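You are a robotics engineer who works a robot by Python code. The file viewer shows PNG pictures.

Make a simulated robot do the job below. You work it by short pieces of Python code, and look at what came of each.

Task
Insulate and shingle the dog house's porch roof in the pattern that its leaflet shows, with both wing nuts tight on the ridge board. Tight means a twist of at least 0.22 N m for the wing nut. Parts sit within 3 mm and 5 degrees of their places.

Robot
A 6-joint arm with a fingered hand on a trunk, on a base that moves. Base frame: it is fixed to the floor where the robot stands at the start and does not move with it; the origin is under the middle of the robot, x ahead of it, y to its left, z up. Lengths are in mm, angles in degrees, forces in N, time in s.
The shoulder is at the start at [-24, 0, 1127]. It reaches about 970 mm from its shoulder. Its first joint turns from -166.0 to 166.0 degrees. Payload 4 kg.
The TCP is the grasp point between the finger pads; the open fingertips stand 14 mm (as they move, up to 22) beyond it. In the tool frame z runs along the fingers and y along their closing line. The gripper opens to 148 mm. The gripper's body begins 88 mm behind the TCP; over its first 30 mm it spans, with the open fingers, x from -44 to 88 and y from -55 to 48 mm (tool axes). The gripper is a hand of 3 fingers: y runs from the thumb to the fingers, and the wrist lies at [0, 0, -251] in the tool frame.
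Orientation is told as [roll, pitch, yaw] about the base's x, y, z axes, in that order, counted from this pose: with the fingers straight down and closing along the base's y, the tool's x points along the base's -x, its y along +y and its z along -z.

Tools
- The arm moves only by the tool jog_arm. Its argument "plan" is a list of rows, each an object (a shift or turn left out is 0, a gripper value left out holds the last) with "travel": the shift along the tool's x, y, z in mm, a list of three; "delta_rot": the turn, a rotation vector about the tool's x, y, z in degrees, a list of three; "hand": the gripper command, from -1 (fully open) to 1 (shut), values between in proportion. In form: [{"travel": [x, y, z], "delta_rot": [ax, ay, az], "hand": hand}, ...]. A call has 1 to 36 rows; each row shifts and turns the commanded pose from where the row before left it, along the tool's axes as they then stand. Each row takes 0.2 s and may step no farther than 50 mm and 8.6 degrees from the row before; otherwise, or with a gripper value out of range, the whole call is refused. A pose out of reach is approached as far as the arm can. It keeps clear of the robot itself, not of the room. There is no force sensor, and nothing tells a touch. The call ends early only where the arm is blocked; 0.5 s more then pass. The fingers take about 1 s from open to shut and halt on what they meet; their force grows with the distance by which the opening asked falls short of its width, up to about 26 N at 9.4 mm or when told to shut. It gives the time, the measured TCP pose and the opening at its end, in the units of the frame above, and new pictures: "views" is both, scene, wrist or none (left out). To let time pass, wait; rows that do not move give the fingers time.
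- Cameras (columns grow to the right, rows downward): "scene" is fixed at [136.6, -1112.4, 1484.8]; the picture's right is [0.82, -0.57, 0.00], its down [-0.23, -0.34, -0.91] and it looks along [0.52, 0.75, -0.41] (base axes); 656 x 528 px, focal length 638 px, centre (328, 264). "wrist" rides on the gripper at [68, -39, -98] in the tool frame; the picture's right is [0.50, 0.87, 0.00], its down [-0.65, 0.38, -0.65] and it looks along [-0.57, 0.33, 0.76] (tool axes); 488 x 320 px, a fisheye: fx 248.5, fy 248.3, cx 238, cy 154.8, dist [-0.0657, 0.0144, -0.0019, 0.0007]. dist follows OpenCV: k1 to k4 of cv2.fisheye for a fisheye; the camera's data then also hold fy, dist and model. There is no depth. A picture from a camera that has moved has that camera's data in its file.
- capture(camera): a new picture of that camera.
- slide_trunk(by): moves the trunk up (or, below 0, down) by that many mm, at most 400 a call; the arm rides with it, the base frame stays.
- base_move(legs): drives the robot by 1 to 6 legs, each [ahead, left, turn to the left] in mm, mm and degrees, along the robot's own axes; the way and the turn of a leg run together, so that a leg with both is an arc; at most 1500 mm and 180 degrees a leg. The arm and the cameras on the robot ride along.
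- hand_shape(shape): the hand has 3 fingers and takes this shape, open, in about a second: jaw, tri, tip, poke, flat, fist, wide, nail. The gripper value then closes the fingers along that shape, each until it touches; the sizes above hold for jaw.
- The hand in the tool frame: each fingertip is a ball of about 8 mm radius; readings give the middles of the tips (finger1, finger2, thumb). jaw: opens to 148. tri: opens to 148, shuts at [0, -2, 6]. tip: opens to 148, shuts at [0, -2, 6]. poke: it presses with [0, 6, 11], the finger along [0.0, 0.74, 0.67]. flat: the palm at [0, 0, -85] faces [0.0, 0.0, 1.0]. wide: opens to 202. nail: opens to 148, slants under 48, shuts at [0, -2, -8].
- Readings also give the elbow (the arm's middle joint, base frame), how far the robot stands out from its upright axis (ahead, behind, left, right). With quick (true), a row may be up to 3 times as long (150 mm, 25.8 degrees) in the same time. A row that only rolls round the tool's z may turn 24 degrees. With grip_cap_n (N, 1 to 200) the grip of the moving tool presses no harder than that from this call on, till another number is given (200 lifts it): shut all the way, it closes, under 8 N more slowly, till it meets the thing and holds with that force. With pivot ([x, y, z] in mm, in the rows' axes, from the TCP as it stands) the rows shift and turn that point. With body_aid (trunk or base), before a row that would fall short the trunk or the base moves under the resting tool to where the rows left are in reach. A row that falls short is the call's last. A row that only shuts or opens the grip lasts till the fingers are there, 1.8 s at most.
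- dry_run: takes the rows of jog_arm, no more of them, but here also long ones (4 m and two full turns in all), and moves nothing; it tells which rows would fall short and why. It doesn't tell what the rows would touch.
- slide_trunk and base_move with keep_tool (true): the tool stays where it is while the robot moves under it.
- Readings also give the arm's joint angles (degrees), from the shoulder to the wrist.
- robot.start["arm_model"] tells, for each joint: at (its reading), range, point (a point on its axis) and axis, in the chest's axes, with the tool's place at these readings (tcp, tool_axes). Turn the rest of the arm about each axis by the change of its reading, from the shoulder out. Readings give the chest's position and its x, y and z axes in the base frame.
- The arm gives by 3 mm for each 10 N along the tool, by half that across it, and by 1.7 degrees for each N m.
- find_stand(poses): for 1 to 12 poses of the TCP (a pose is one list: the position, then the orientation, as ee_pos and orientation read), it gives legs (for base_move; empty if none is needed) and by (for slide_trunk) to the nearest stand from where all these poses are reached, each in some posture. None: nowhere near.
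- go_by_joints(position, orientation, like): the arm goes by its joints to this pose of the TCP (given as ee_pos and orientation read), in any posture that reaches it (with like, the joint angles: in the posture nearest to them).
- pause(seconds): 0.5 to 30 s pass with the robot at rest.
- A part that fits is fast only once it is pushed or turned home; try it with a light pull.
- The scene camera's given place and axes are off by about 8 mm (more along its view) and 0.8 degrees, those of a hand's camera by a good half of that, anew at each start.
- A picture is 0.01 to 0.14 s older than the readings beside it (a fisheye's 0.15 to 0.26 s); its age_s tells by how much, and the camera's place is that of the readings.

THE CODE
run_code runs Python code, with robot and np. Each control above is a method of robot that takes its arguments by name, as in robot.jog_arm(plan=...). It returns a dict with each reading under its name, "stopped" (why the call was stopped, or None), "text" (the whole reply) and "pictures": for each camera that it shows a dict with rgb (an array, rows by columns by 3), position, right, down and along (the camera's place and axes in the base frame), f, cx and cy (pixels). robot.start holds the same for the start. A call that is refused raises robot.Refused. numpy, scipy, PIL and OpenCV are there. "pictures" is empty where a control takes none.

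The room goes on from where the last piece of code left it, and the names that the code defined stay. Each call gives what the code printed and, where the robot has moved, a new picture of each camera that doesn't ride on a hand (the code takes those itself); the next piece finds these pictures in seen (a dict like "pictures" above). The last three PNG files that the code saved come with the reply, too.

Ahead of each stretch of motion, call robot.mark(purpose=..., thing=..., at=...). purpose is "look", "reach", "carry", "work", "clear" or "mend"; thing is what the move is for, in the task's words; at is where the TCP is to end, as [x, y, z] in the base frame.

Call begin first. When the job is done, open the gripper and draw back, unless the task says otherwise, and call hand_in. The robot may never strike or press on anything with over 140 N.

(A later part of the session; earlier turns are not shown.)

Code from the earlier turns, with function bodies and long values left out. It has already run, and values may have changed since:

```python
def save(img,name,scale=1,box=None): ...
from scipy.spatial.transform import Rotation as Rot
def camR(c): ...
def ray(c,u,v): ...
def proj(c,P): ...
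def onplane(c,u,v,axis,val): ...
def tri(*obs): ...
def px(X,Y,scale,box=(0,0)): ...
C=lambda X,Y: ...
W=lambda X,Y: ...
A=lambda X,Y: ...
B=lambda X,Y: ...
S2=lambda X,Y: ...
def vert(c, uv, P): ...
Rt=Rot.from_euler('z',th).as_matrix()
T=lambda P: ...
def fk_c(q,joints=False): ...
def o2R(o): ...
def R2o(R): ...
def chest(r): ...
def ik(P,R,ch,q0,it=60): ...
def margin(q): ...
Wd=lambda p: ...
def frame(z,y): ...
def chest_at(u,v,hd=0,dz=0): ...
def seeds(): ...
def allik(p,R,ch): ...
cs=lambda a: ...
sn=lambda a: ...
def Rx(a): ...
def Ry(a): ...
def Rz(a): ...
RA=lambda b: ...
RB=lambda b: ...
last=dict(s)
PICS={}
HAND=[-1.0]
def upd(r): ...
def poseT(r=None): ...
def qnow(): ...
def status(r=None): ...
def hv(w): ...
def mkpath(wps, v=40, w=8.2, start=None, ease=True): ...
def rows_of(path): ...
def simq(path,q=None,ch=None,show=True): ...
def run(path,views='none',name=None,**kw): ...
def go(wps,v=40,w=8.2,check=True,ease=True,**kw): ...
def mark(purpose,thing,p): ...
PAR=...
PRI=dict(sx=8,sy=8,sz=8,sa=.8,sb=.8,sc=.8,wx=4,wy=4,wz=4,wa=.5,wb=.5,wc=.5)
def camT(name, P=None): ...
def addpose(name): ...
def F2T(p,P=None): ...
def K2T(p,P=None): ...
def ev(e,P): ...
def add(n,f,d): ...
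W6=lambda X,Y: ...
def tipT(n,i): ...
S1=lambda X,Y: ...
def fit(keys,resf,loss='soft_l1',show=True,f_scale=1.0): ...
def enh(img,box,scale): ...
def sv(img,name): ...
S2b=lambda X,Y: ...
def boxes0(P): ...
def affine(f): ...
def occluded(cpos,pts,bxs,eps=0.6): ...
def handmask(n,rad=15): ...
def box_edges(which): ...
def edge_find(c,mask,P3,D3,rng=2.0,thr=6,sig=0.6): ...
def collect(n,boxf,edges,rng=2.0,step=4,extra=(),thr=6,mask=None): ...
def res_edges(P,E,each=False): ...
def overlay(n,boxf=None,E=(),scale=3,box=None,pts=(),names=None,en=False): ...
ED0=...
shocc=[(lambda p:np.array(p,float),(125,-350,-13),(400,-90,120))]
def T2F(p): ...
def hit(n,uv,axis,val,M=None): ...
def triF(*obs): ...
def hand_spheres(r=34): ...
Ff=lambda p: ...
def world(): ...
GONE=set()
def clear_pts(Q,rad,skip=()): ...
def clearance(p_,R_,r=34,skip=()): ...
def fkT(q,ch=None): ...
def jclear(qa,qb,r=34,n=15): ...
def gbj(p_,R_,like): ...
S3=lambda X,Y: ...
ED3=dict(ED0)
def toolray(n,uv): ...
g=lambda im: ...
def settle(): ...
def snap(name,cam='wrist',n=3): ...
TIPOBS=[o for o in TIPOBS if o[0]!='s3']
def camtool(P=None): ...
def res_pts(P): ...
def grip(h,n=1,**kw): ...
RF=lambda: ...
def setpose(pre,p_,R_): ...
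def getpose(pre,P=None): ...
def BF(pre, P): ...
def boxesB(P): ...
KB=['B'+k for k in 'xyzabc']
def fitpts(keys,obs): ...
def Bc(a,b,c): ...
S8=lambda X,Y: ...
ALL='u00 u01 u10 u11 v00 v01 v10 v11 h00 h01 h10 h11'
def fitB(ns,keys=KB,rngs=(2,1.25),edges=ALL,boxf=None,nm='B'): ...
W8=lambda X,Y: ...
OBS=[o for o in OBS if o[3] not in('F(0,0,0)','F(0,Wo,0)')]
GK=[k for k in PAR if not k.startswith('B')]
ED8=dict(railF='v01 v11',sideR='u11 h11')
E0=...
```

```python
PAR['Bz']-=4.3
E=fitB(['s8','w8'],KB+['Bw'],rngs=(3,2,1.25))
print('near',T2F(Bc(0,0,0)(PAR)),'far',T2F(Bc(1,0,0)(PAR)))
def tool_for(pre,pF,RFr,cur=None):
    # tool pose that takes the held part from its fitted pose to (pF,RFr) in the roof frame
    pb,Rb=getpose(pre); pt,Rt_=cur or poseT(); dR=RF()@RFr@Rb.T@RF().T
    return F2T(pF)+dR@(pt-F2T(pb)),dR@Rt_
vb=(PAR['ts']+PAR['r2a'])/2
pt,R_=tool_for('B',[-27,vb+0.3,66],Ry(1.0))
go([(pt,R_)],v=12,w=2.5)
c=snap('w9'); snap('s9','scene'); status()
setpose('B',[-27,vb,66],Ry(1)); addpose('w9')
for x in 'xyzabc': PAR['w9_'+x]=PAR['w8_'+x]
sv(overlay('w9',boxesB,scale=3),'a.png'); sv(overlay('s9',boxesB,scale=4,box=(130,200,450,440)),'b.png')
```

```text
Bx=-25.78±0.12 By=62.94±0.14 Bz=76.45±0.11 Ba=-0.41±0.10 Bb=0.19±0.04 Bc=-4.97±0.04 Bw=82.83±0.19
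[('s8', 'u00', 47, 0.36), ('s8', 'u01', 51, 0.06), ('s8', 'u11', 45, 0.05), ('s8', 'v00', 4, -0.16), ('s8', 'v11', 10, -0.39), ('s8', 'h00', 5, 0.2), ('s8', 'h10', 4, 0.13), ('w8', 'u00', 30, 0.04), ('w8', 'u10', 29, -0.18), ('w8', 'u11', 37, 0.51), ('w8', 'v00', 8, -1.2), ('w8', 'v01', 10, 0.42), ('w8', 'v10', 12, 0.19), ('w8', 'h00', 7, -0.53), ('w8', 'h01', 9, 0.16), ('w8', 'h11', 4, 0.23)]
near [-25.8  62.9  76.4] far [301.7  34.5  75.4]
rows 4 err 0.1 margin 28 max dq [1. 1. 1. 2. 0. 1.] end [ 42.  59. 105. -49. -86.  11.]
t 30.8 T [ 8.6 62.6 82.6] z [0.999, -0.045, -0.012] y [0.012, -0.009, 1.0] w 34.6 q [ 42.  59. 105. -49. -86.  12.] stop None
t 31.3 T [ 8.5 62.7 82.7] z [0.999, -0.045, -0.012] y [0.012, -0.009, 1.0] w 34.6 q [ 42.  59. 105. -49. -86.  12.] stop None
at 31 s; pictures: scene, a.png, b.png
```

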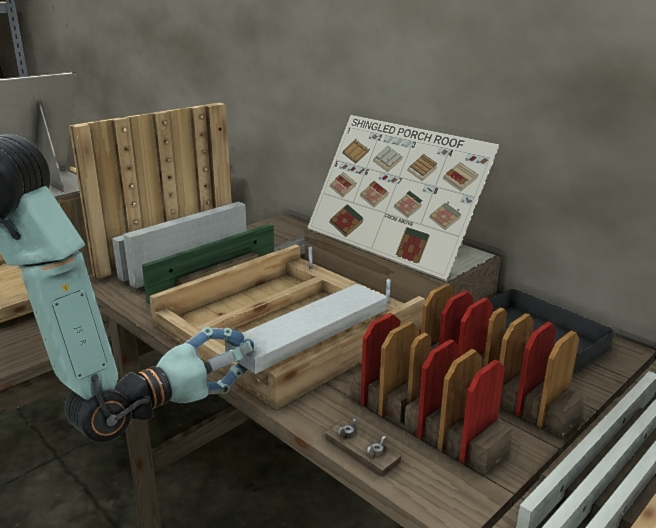

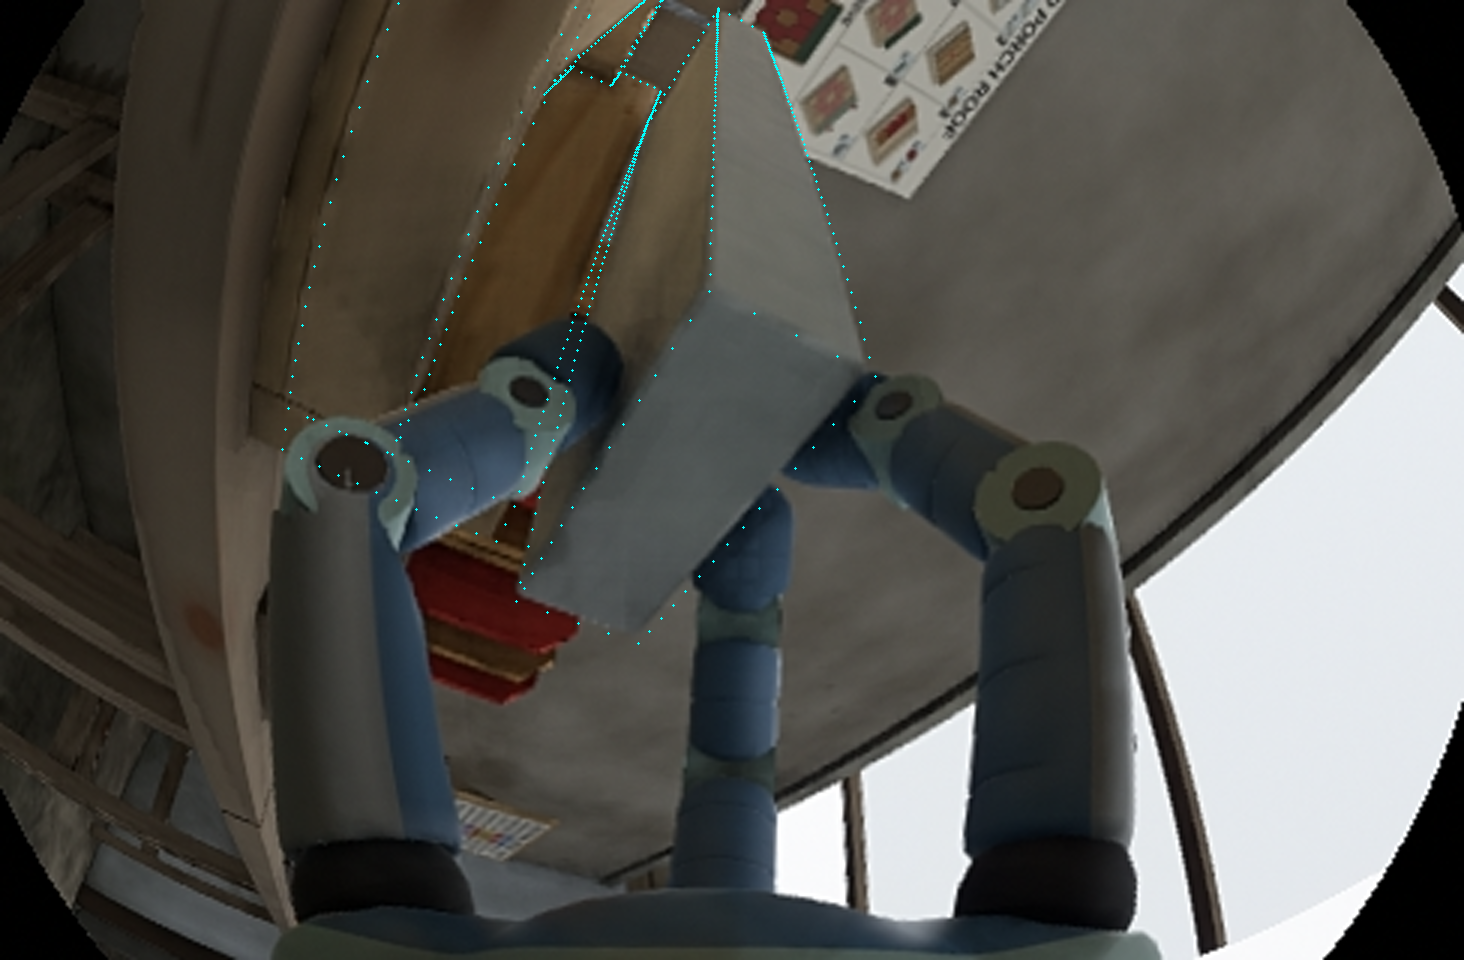

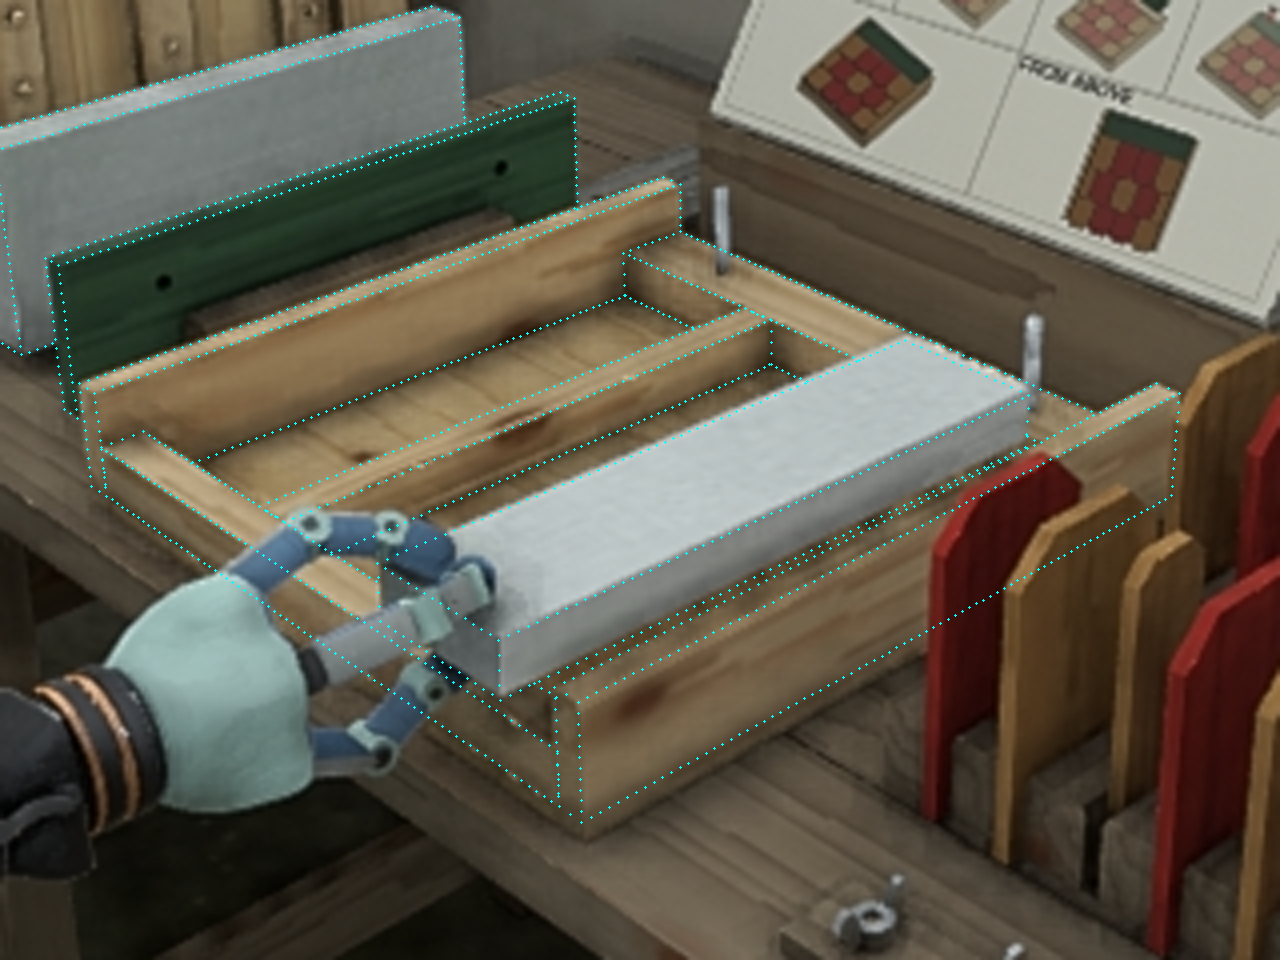

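```python
def regw(n,boxf,edges,rngs=(3,1.5),keys='xyzabc'):
    for rng in rngs:
        E=collect(n,boxf,edges,rng); fit([n+'_'+x for x in keys],lambda P:res_edges(P,E),show=False)
    print(n,{x:round(PAR[n+'_'+x],2) for x in 'xyzabc'},[(e[2],e[6],len(d),round(float(d.mean()),2)) for e,d in zip(E,res_edges(PAR,E,True))])
for x in 'xyz': PRI['w9_'+x]=3
regw('w9',boxesB,ED8,keys='xzabc')
E=fitB(['s9','w9'],KB,rngs=(2.5,1.25))
print('near',T2F(Bc(0,0,0)(PAR)),'far',T2F(Bc(1,0,0)(PAR)),vb)
cur=poseT()
def lay(vb,side,cur):
    # side=-1: the tall wall is on the right
    return [tool_for('B',[-27,vb-side*1.0,47],Rz(-side*0.45)@Ry(1.8),cur),tool_for('B',[-27,vb+side*0.3,45],Rz(side*0.6)@Ry(1.8),cur),tool_for('B',[-27,vb+side*0.3,38],Rz(side*0.45)@Ry(5.5),cur),tool_for('B',[-27,vb,34.3],Rz(side*0.1)@Ry(6.2),cur)]
go(lay(vb,-1,cur),v=8,w=1.0)
c=snap('w10'); snap('s10','scene'); status(); print(last['fingertips'])
setpose('B',[-27,vb,34.3],Ry(6.2))
sv(overlay('w10',None,scale=3),'a.png'); sv(overlay('s10',boxesB,scale=4,box=(130,200,450,440),names=['B']),'b.png')
```

```text
w9 {'x': -7.18, 'y': 0.67, 'z': -2.04, 'a': 0.05, 'b': -0.17, 'c': 0.03} [('railF', 'v01', 23, 0.1), ('railF', 'v11', 27, -0.1), ('sideR', 'u11', 27, 0.07), ('sideR', 'h11', 3, -0.01)]
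Bx=-25.85±0.20 By=58.66±0.13 Bz=66.80±0.17 Ba=-0.08±0.11 Bb=0.43±0.04 Bc=-0.12±0.04
[('s9', 'u00', 48, 0.36), ('s9', 'u01', 48, -0.08), ('s9', 'u11', 42, -0.09), ('s9', 'v00', 4, 0.17), ('s9', 'v11', 11, -0.44), ('s9', 'h00', 4, 0.24), ('s9', 'h10', 4, 0.56), ('w9', 'u00', 14, 0.14), ('w9', 'u10', 25, -0.17), ('w9', 'u11', 32, 0.5), ('w9', 'v10', 14, 0.01), ('w9', 'h01', 2, 0.29), ('w9', 'h11', 3, 0.09)]
near [-25.8  58.7  66.8] far [302.8  58.   64.4] 58.3858955851251
rows 10 err 0.0 margin 29 max dq [0. 1. 1. 1. 1. 0.] end [ 42.  60. 103. -50. -80.  12.]
t 33.8 T [ 9.1 61.3 50.8] z [0.993, -0.041, -0.111] y [0.111, -0.008, 0.994] w 34.5 q [ 42.  60. 103. -50. -80.  12.] stop None
t 34.3 T [ 9.1 61.3 50.7] z [0.993, -0.041, -0.111] y [0.111, -0.008, 0.994] w 33.2 q [ 42.  60. 103. -50. -80.  12.] stop None
[[11.5, 13.7, 2.8], [-12.5, 14.3, 3.3], [0.0, -27.1, 6.0]]
at 34 s; pictures: scene, a.png, b.png
```

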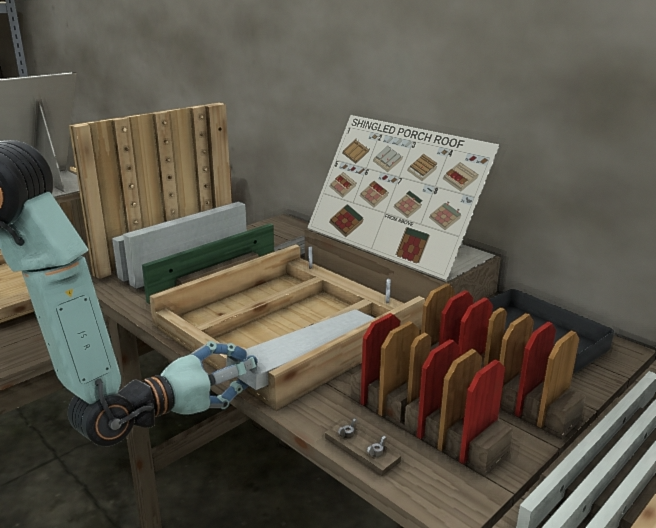

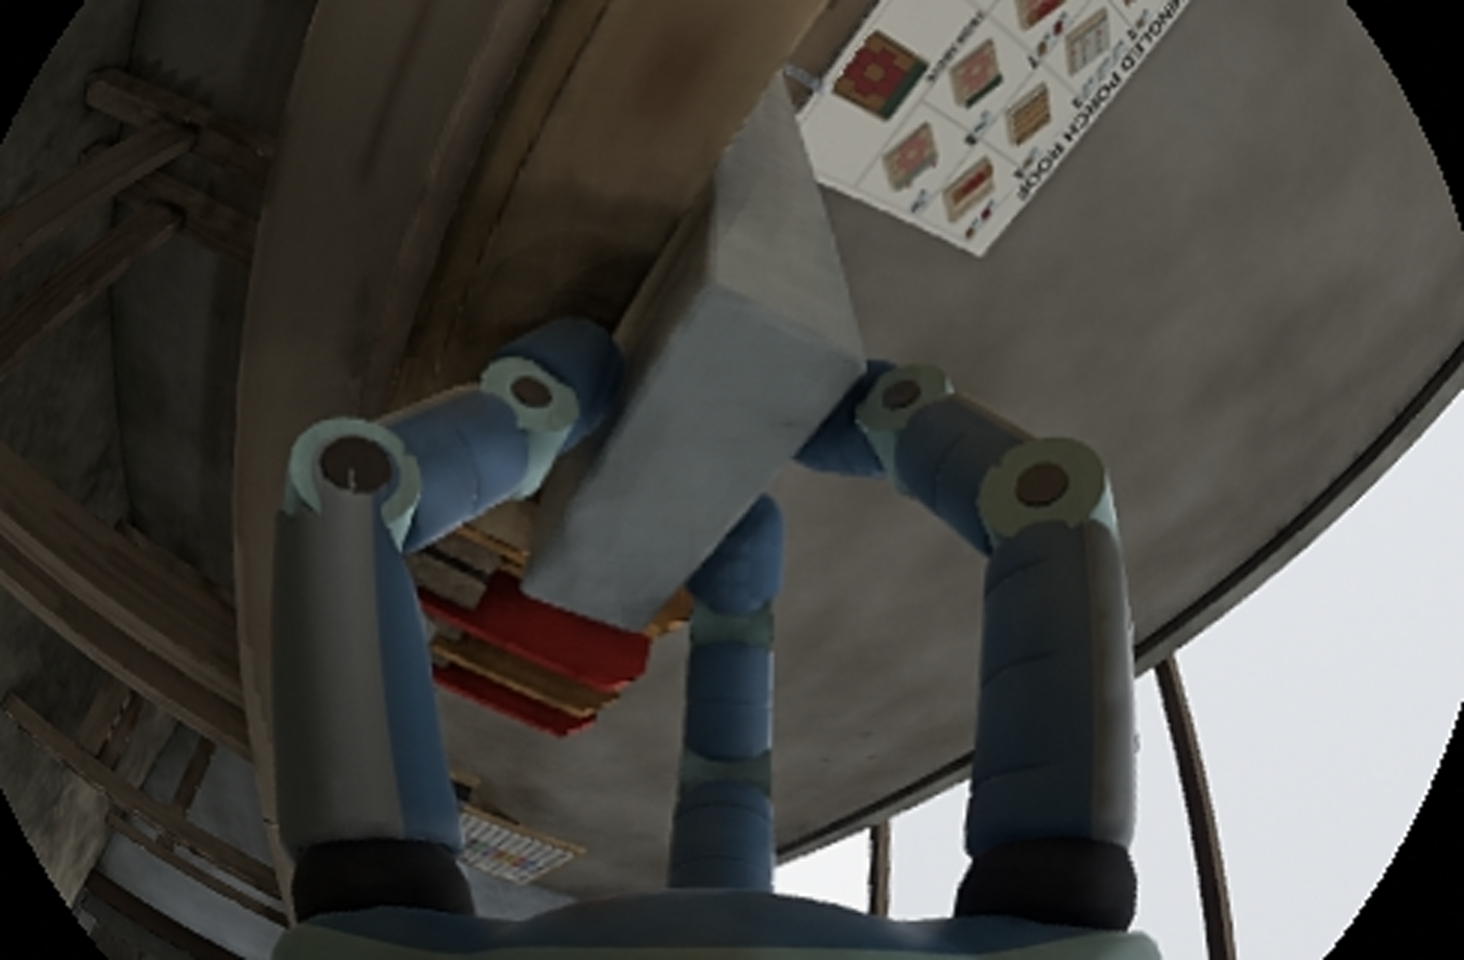

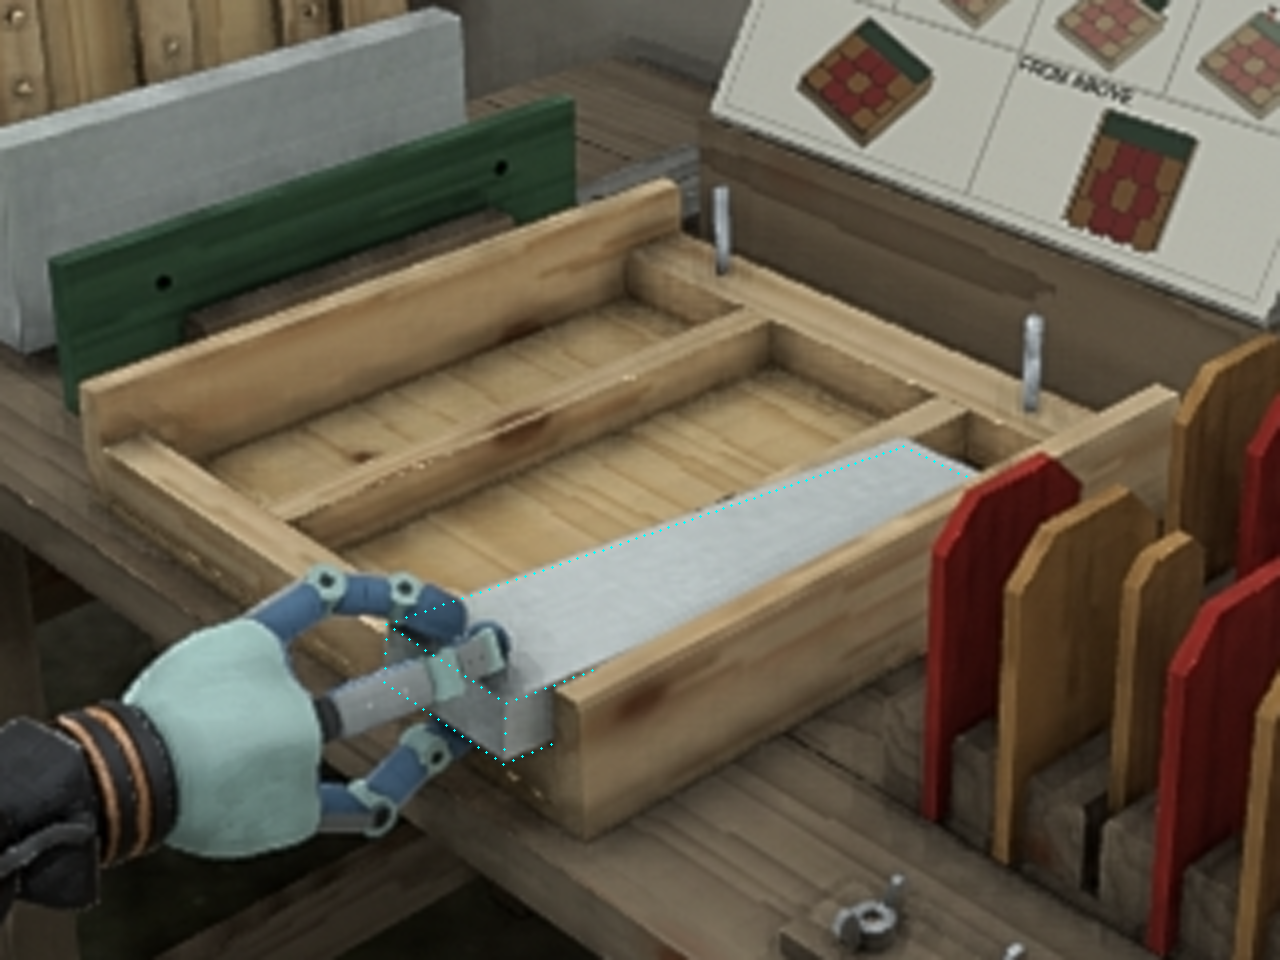

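```python
def Rpush(b=40): return RF()@frame([cs(b),0,-sn(b)],[0,0,1])
p_,R_=poseT()
mark('clear','insulation board',p_+[-32,0,0])
go([(p_+[0,0,-1],R_,hv(56))]); grip(hv(56))
go([(p_+[-34,0,2],R_)],v=20)
mark('work','insulation board',F2T([14.5,vb,57]))
go([(F2T([-56,vb,58]),Rpush(24),hv(20)),(F2T([-48,vb,57]),Rpush(),1.0)],v=20,w=7)
grip(1.0)
snap('s11','scene'); sv(overlay('s11',boxesB,scale=4,box=(130,200,450,440),names=['B'],pts=[tipT('s11',i) for i in range(3)]),'b.png')
```

```text
rows 1 err 0.0 margin 35 max dq [0. 0. 0. 0. 0. 0.] end [ 42.  60. 103. -50. -80.  12.]
t 35.0 T [ 8.2 61.5 50.1] z [0.993, -0.041, -0.111] y [0.111, -0.008, 0.994] w 42.7 q [ 42.  60. 103. -50. -80.  12.] stop None
t 35.8 T [ 8.2 61.6 50.1] z [0.993, -0.041, -0.111] y [0.111, -0.008, 0.994] w 56.6 q [ 42.  60. 103. -50. -80.  12.] stop None
[[31.1, 17.3, 5.8], [-30.9, 17.8, 6.3], [0.0, -35.9, 6.0]]
rows 2 err 0.0 margin 32 max dq [2. 0. 2. 2. 1. 1.] end [ 45.  60. 107. -53. -83.  10.]
t 36.6 T [-25.   62.   50.9] z [0.993, -0.043, -0.111] y [0.111, -0.008, 0.994] w 56.8 q [ 45.  60. 107. -53. -83.  10.] stop None
rows 6 err 0.1 margin 32 max dq [2. 4. 1. 5. 8. 7.] end [ 42.  43. 107. -73. -43.  33.]
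t 38.4 T [-21.1  56.3  50. ] z [0.763, -0.009, -0.647] y [0.647, -0.008, 0.763] w 0.0 q [ 42.  43. 106. -73. -42.  34.] stop None
t 38.8 T [-21.2  56.2  50.1] z [0.763, -0.009, -0.647] y [0.647, -0.008, 0.763] w 0.0 q [ 42.  43. 106. -73. -42.  34.] stop None
[[4.7, 3.1, 5.5], [-4.5, 3.0, 6.6], [0.3, -6.1, 5.2]]
at 39 s; pictures: scene, b.png
```

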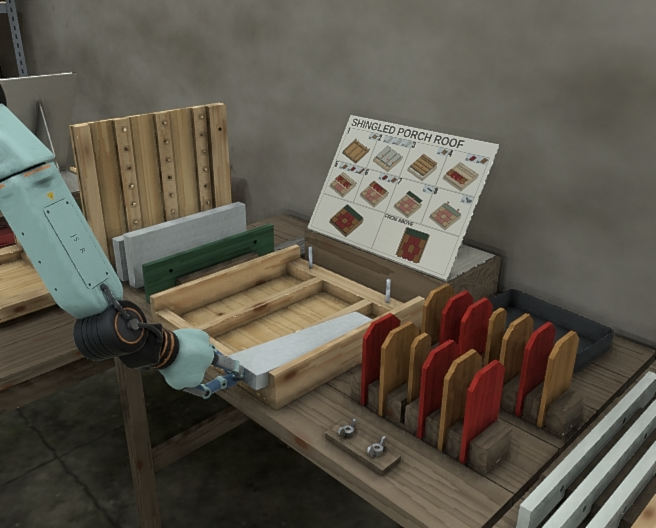

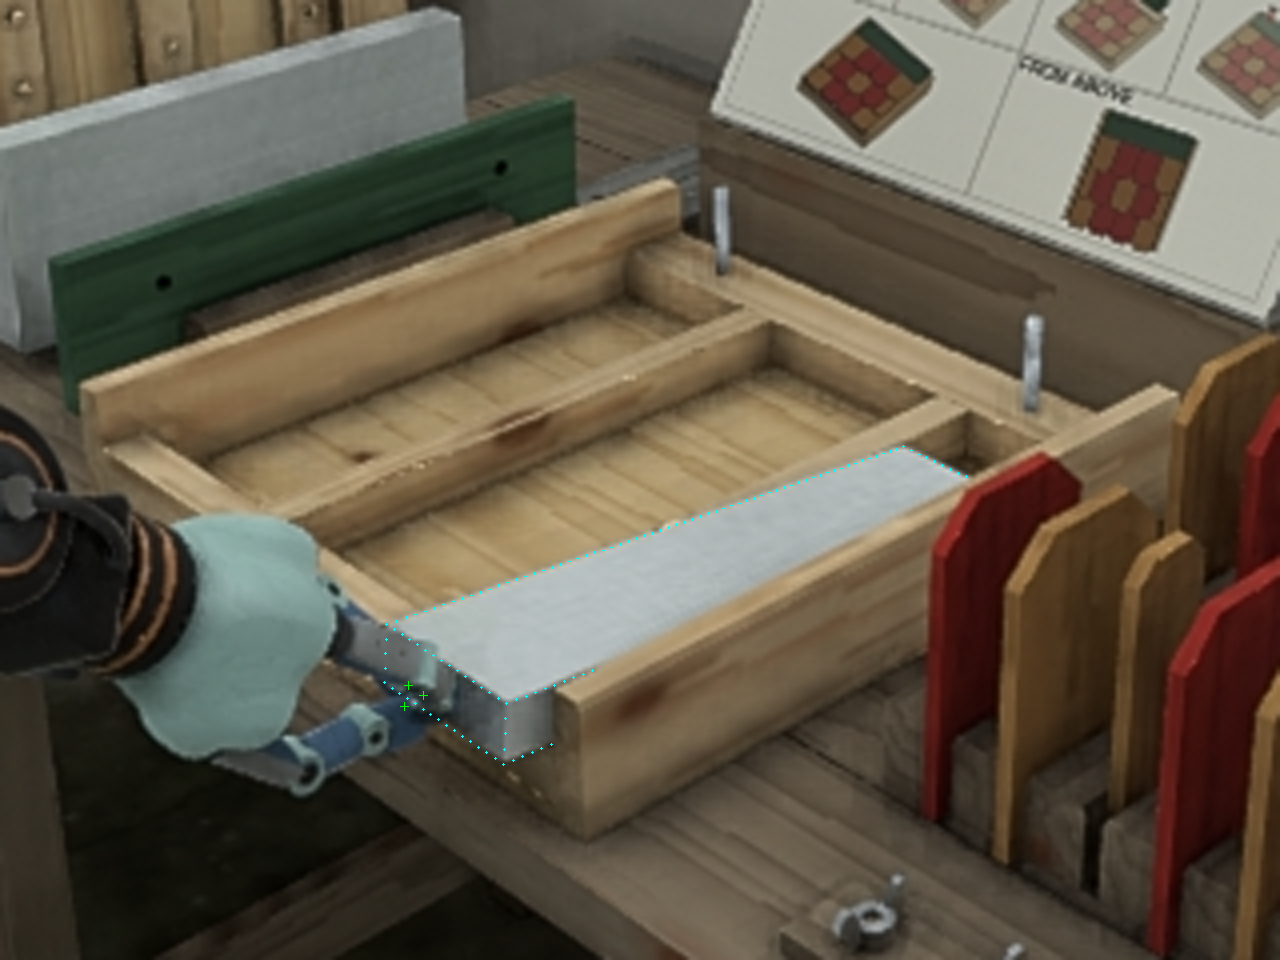

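```python
def chain(*segs):
    # segs: (wps, v, w); one path without stops
    st=None; path=[]; h0=HAND[0]
    for wps,v,w in segs:
        p=mkpath(wps,v,w,start=st,ease=False); path+=p if not path else p[1:]; st=p[-1][:2]; HAND[0]=p[-1][2]
    HAND[0]=h0; return path
def runc(path,check=True,**kw):
    if check:
        Q,e=simq(path); assert e<3 and min(margin(q) for q in Q)>0.5,'path not feasible'
    return run(path,**kw)
runc(chain(([(F2T([5,vb,56.5]),Rpush())],9,8),([(F2T([15,vb,56.5]),Rpush())],2,8)))
snap('s11','scene'); setpose('B',[26,vb,-1.3],np.eye(3)); sv(overlay('s11',boxesB,scale=4,box=(130,200,450,440),names=['B'],pts=[tipT('s11',i) for i in range(3)]),'b.png')
```

```text
rows 11 err 0.1 margin 41 max dq [1. 0. 1. 0. 1. 1.] end [ 37.  46.  98. -74. -38.  41.]
t 41.9 T [39.1 54.5 47.5] z [0.764, -0.016, -0.645] y [0.645, -0.014, 0.764] w 0.0 q [ 37.  46.  98. -74. -38.  41.] stop None
at 42 s; pictures: scene, b.png
```

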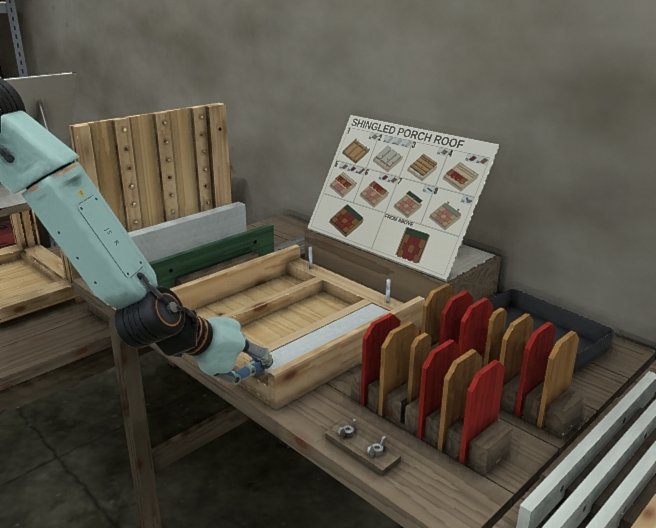

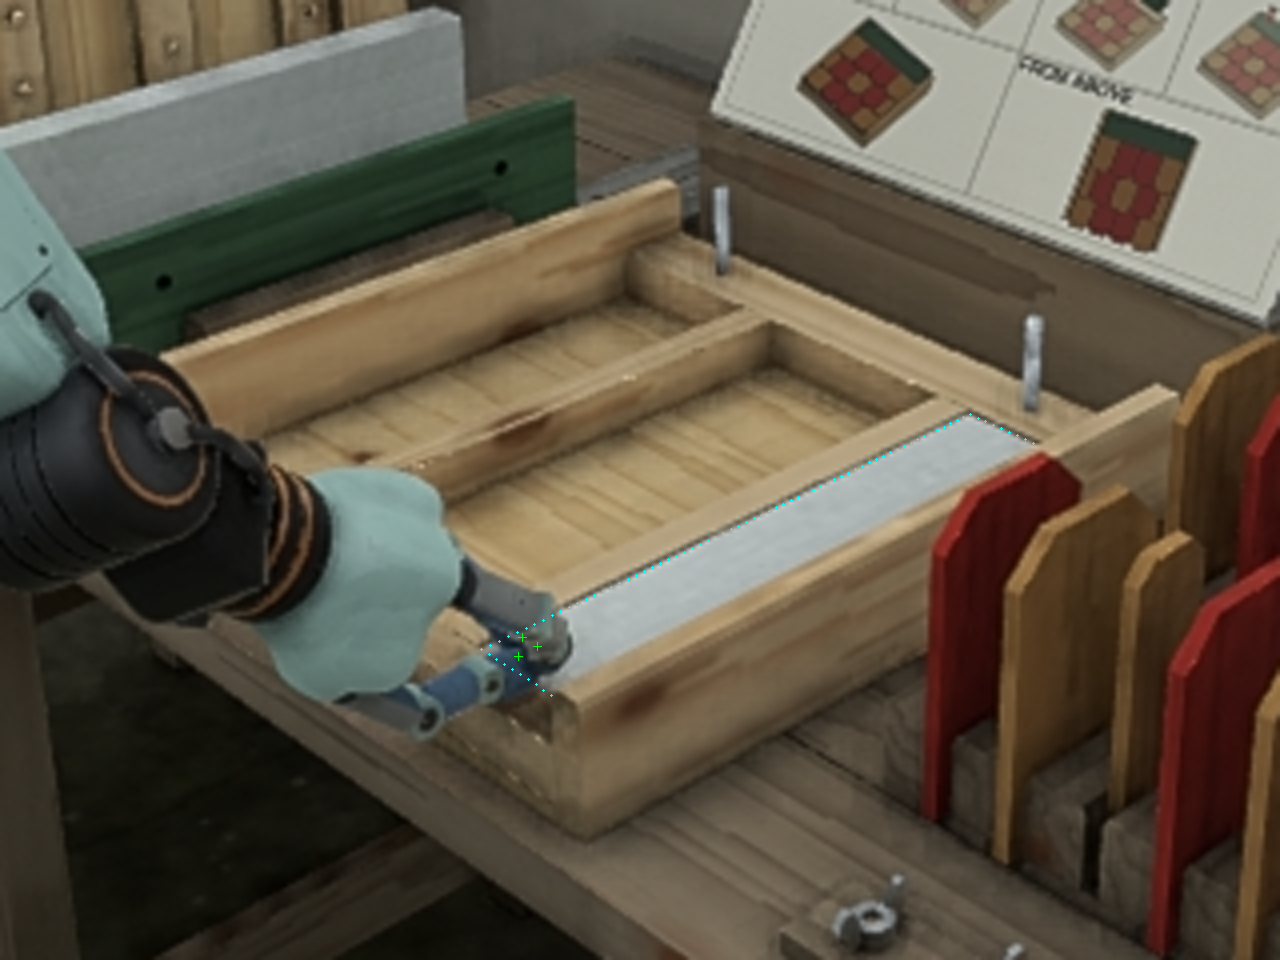

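```python
def pclear(path,r=34,skip=()): return min(clearance(p_,R_,8+37*(1-h),skip) for p_,R_,h in path)
def hand_spheres(r=34):
    S=[]; rm=np.interp(r,[8,34,82],[50,57,65]); zm=np.interp(r,[8,34,82],[-41,-43,-47]); rd=np.interp(r,[8,34,82],[24,45,77]); zd=np.interp(r,[8,34,82],[-11,-14,-16])
    for a in(30,150,270):
        e=np.array([cs(a),sn(a),0]); pts=[e*36+[0,0,-90],e*rm+[0,0,zm],e*rd+[0,0,zd],e*r+[0,0,6]]; rr=[11,10,9,8]
        for i in range(3):
            for t in(0,.25,.5,.75): S.append([*(pts[i]*(1-t)+pts[i+1]*t),rr[i]*(1-t)+rr[i+1]*t])
        S.append([*pts[3],8]); S.append([*(e*32+[0,0,-106]),22])
    S+=[[0,0,-125,42],[0,0,-160,38],[0,0,-200,42],[0,0,-251,58],[78,-45,-108,22]]
    return np.array(S)
def world():
    b=boxes0(PAR); b['table']=(Ff,(-22,-385,-50),(680,735,-9)); b['deck']=(Ff,(10,671,0),(425,702,368)); b['leaf']=(Ff,(440,30,0),(660,450,380))
    b['shF']=(Ff,(110,-305,0),(215,-85,128)); b['shB']=(Ff,(272,-345,0),(375,-85,128)); b['rack']=(Ff,(105,450,0),(335,720,40))
    for k in GONE: b.pop(k,None)
    return b
Rg=Rz(3)@RA(7)
pg=K2T([PAR['iu']+6,PAR['i2v']+PAR['it']/2-8.5,67]); print(pg)
path=mkpath([(F2T([-25,110,85]),Rpush(30),hv(30)),(F2T([-15,400,90]),Rx(-25)@Rz(3)@RA(14),hv(52)),(pg-[48,8,-3],Rg),(pg-[24,1,0],Rg)],v=42,w=7.5)
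print(pclear(path[3:]))
mark('reach','insulation board',pg)
runc(path)
c=snap('w12'); snap('s12','scene'); status(); addpose('w12')
sv(overlay('w12',boxes0,pts=[tipT('w12',i) for i in range(3)],names=['ins2','ins3','ridge']),'a.png'); sv(overlay('s12',boxesB,scale=4,box=(30,180,450,440),names=['B'],pts=[tipT('s12',i) for i in range(3)]),'b.png')
print([T2F(tipT('w12',i)) for i in range(3)])
```

```text
[ 89.4 564.8  59.2]
(5.9, 'ins2', 12)
rows 17 err 0.2 margin 8 max dq [ 7.  3.  9.  8.  8. 10.] end [-26.  55. 125.  14. -90.  88.]
t 46.3 T [ 64.6 563.   61. ] z [0.992, 0.052, -0.113] y [0.053, -0.999, 0.003] w 51.7 q [-26.  55. 125.  13. -91.  88.] stop None
t 46.8 T [ 64.4 562.8  61.1] z [0.992, 0.053, -0.115] y [0.054, -0.999, 0.004] w 51.7 q [-26.  55. 125.  13. -91.  88.] stop None
[array([ 41.7, 550.2,  97.1]), array([ 34.9, 549.2,  39.7]), array([ 34.6, 600.8,  68.4])]
at 47 s; pictures: scene, a.png, b.png
```

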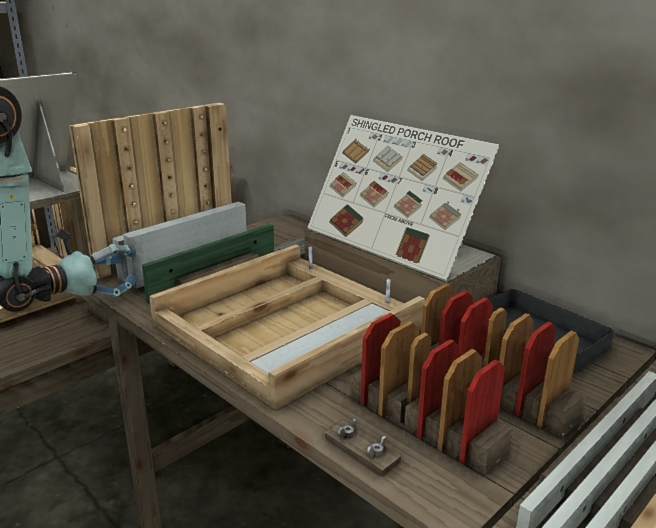

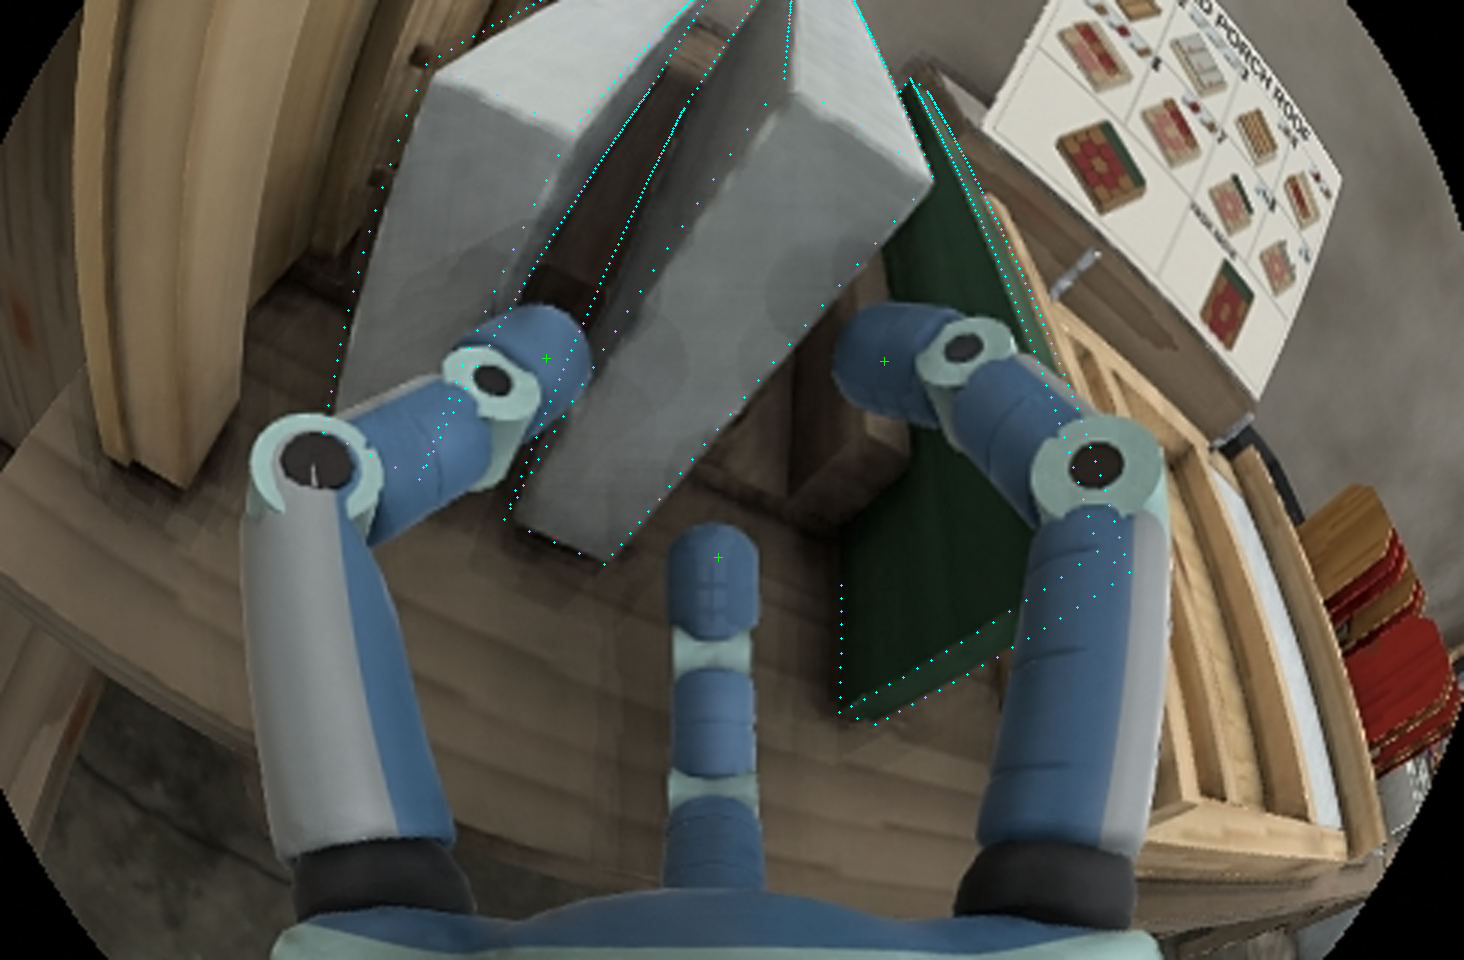

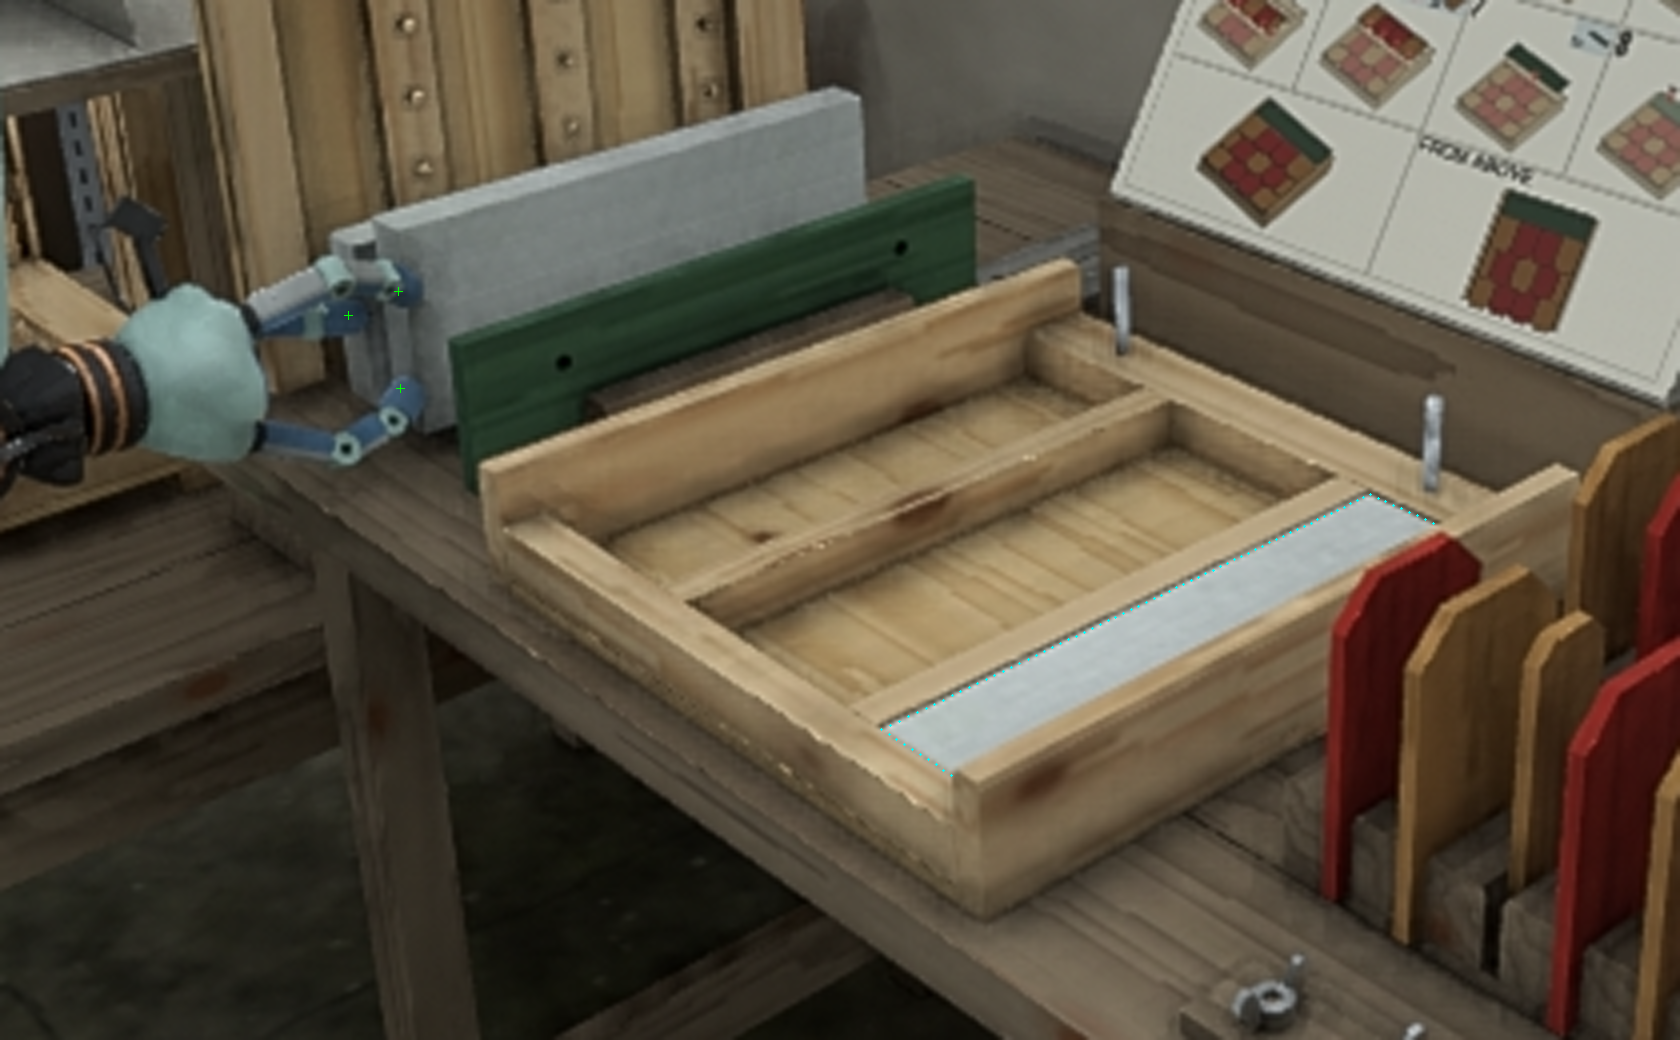

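```python
go([(pg+[1,-0.3,0],Rg)],v=10)
grip(hv(27)); snap('w13'); print(last['fingertips']); pgrasp,Rgrasp=poseT()
mark('carry','insulation board',F2T([-18,189,55]))
go([(pgrasp+[2,0,62],Rz(3)@RA(1))],v=14)
c=snap('w14'); snap('s14','scene'); status(); print(last['fingertips'])
sv(np.vstack([overlay('w13',scale=2),overlay('w14',scale=2)]),'a.png'); sv(overlay('s14',scale=6,box=(60,150,300,330)),'b.png')
```

```text
rows 4 err 0.1 margin 21 max dq [0. 0. 1. 0. 2. 0.] end [-26.  55. 121.  13. -87.  87.]
t 47.9 T [ 92.  566.8  57.8] z [0.991, 0.056, -0.122] y [0.056, -0.998, -0.002] w 51.7 q [-26.  55. 121.  12. -86.  88.] stop None
t 49.0 T [ 91.8 566.5  57.8] z [0.991, 0.056, -0.122] y [0.056, -0.998, -0.002] w 34.1 q [-25.  55. 121.  12. -86.  88.] stop None
[[6.8, 12.3, 0.3], [-6.1, 12.8, 0.7], [-0.3, -27.3, 4.6]]
[[7.8, 10.9, 1.3], [-6.9, 9.9, 0.9], [-0.1, -27.9, 6.0]]
rows 6 err 0.1 margin 23 max dq [0. 1. 1. 0. 1. 0.] end [-26.  49. 124.  13. -90.  87.]
t 51.1 T [ 92.4 564.9 120.8] z [0.998, 0.056, -0.019] y [0.056, -0.998, -0.002] w 33.4 q [-26.  49. 124.  12. -89.  87.] stop None
t 51.6 T [ 92.5 564.9 120.7] z [0.998, 0.056, -0.022] y [0.056, -0.998, -0.003] w 33.4 q [-26.  49. 124.  12. -90.  87.] stop None
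[[6.4, 11.8, -0.4], [-5.9, 12.2, 0.2], [-0.1, -27.9, 6.0]]
at 52 s; pictures: scene, a.png, b.png
```

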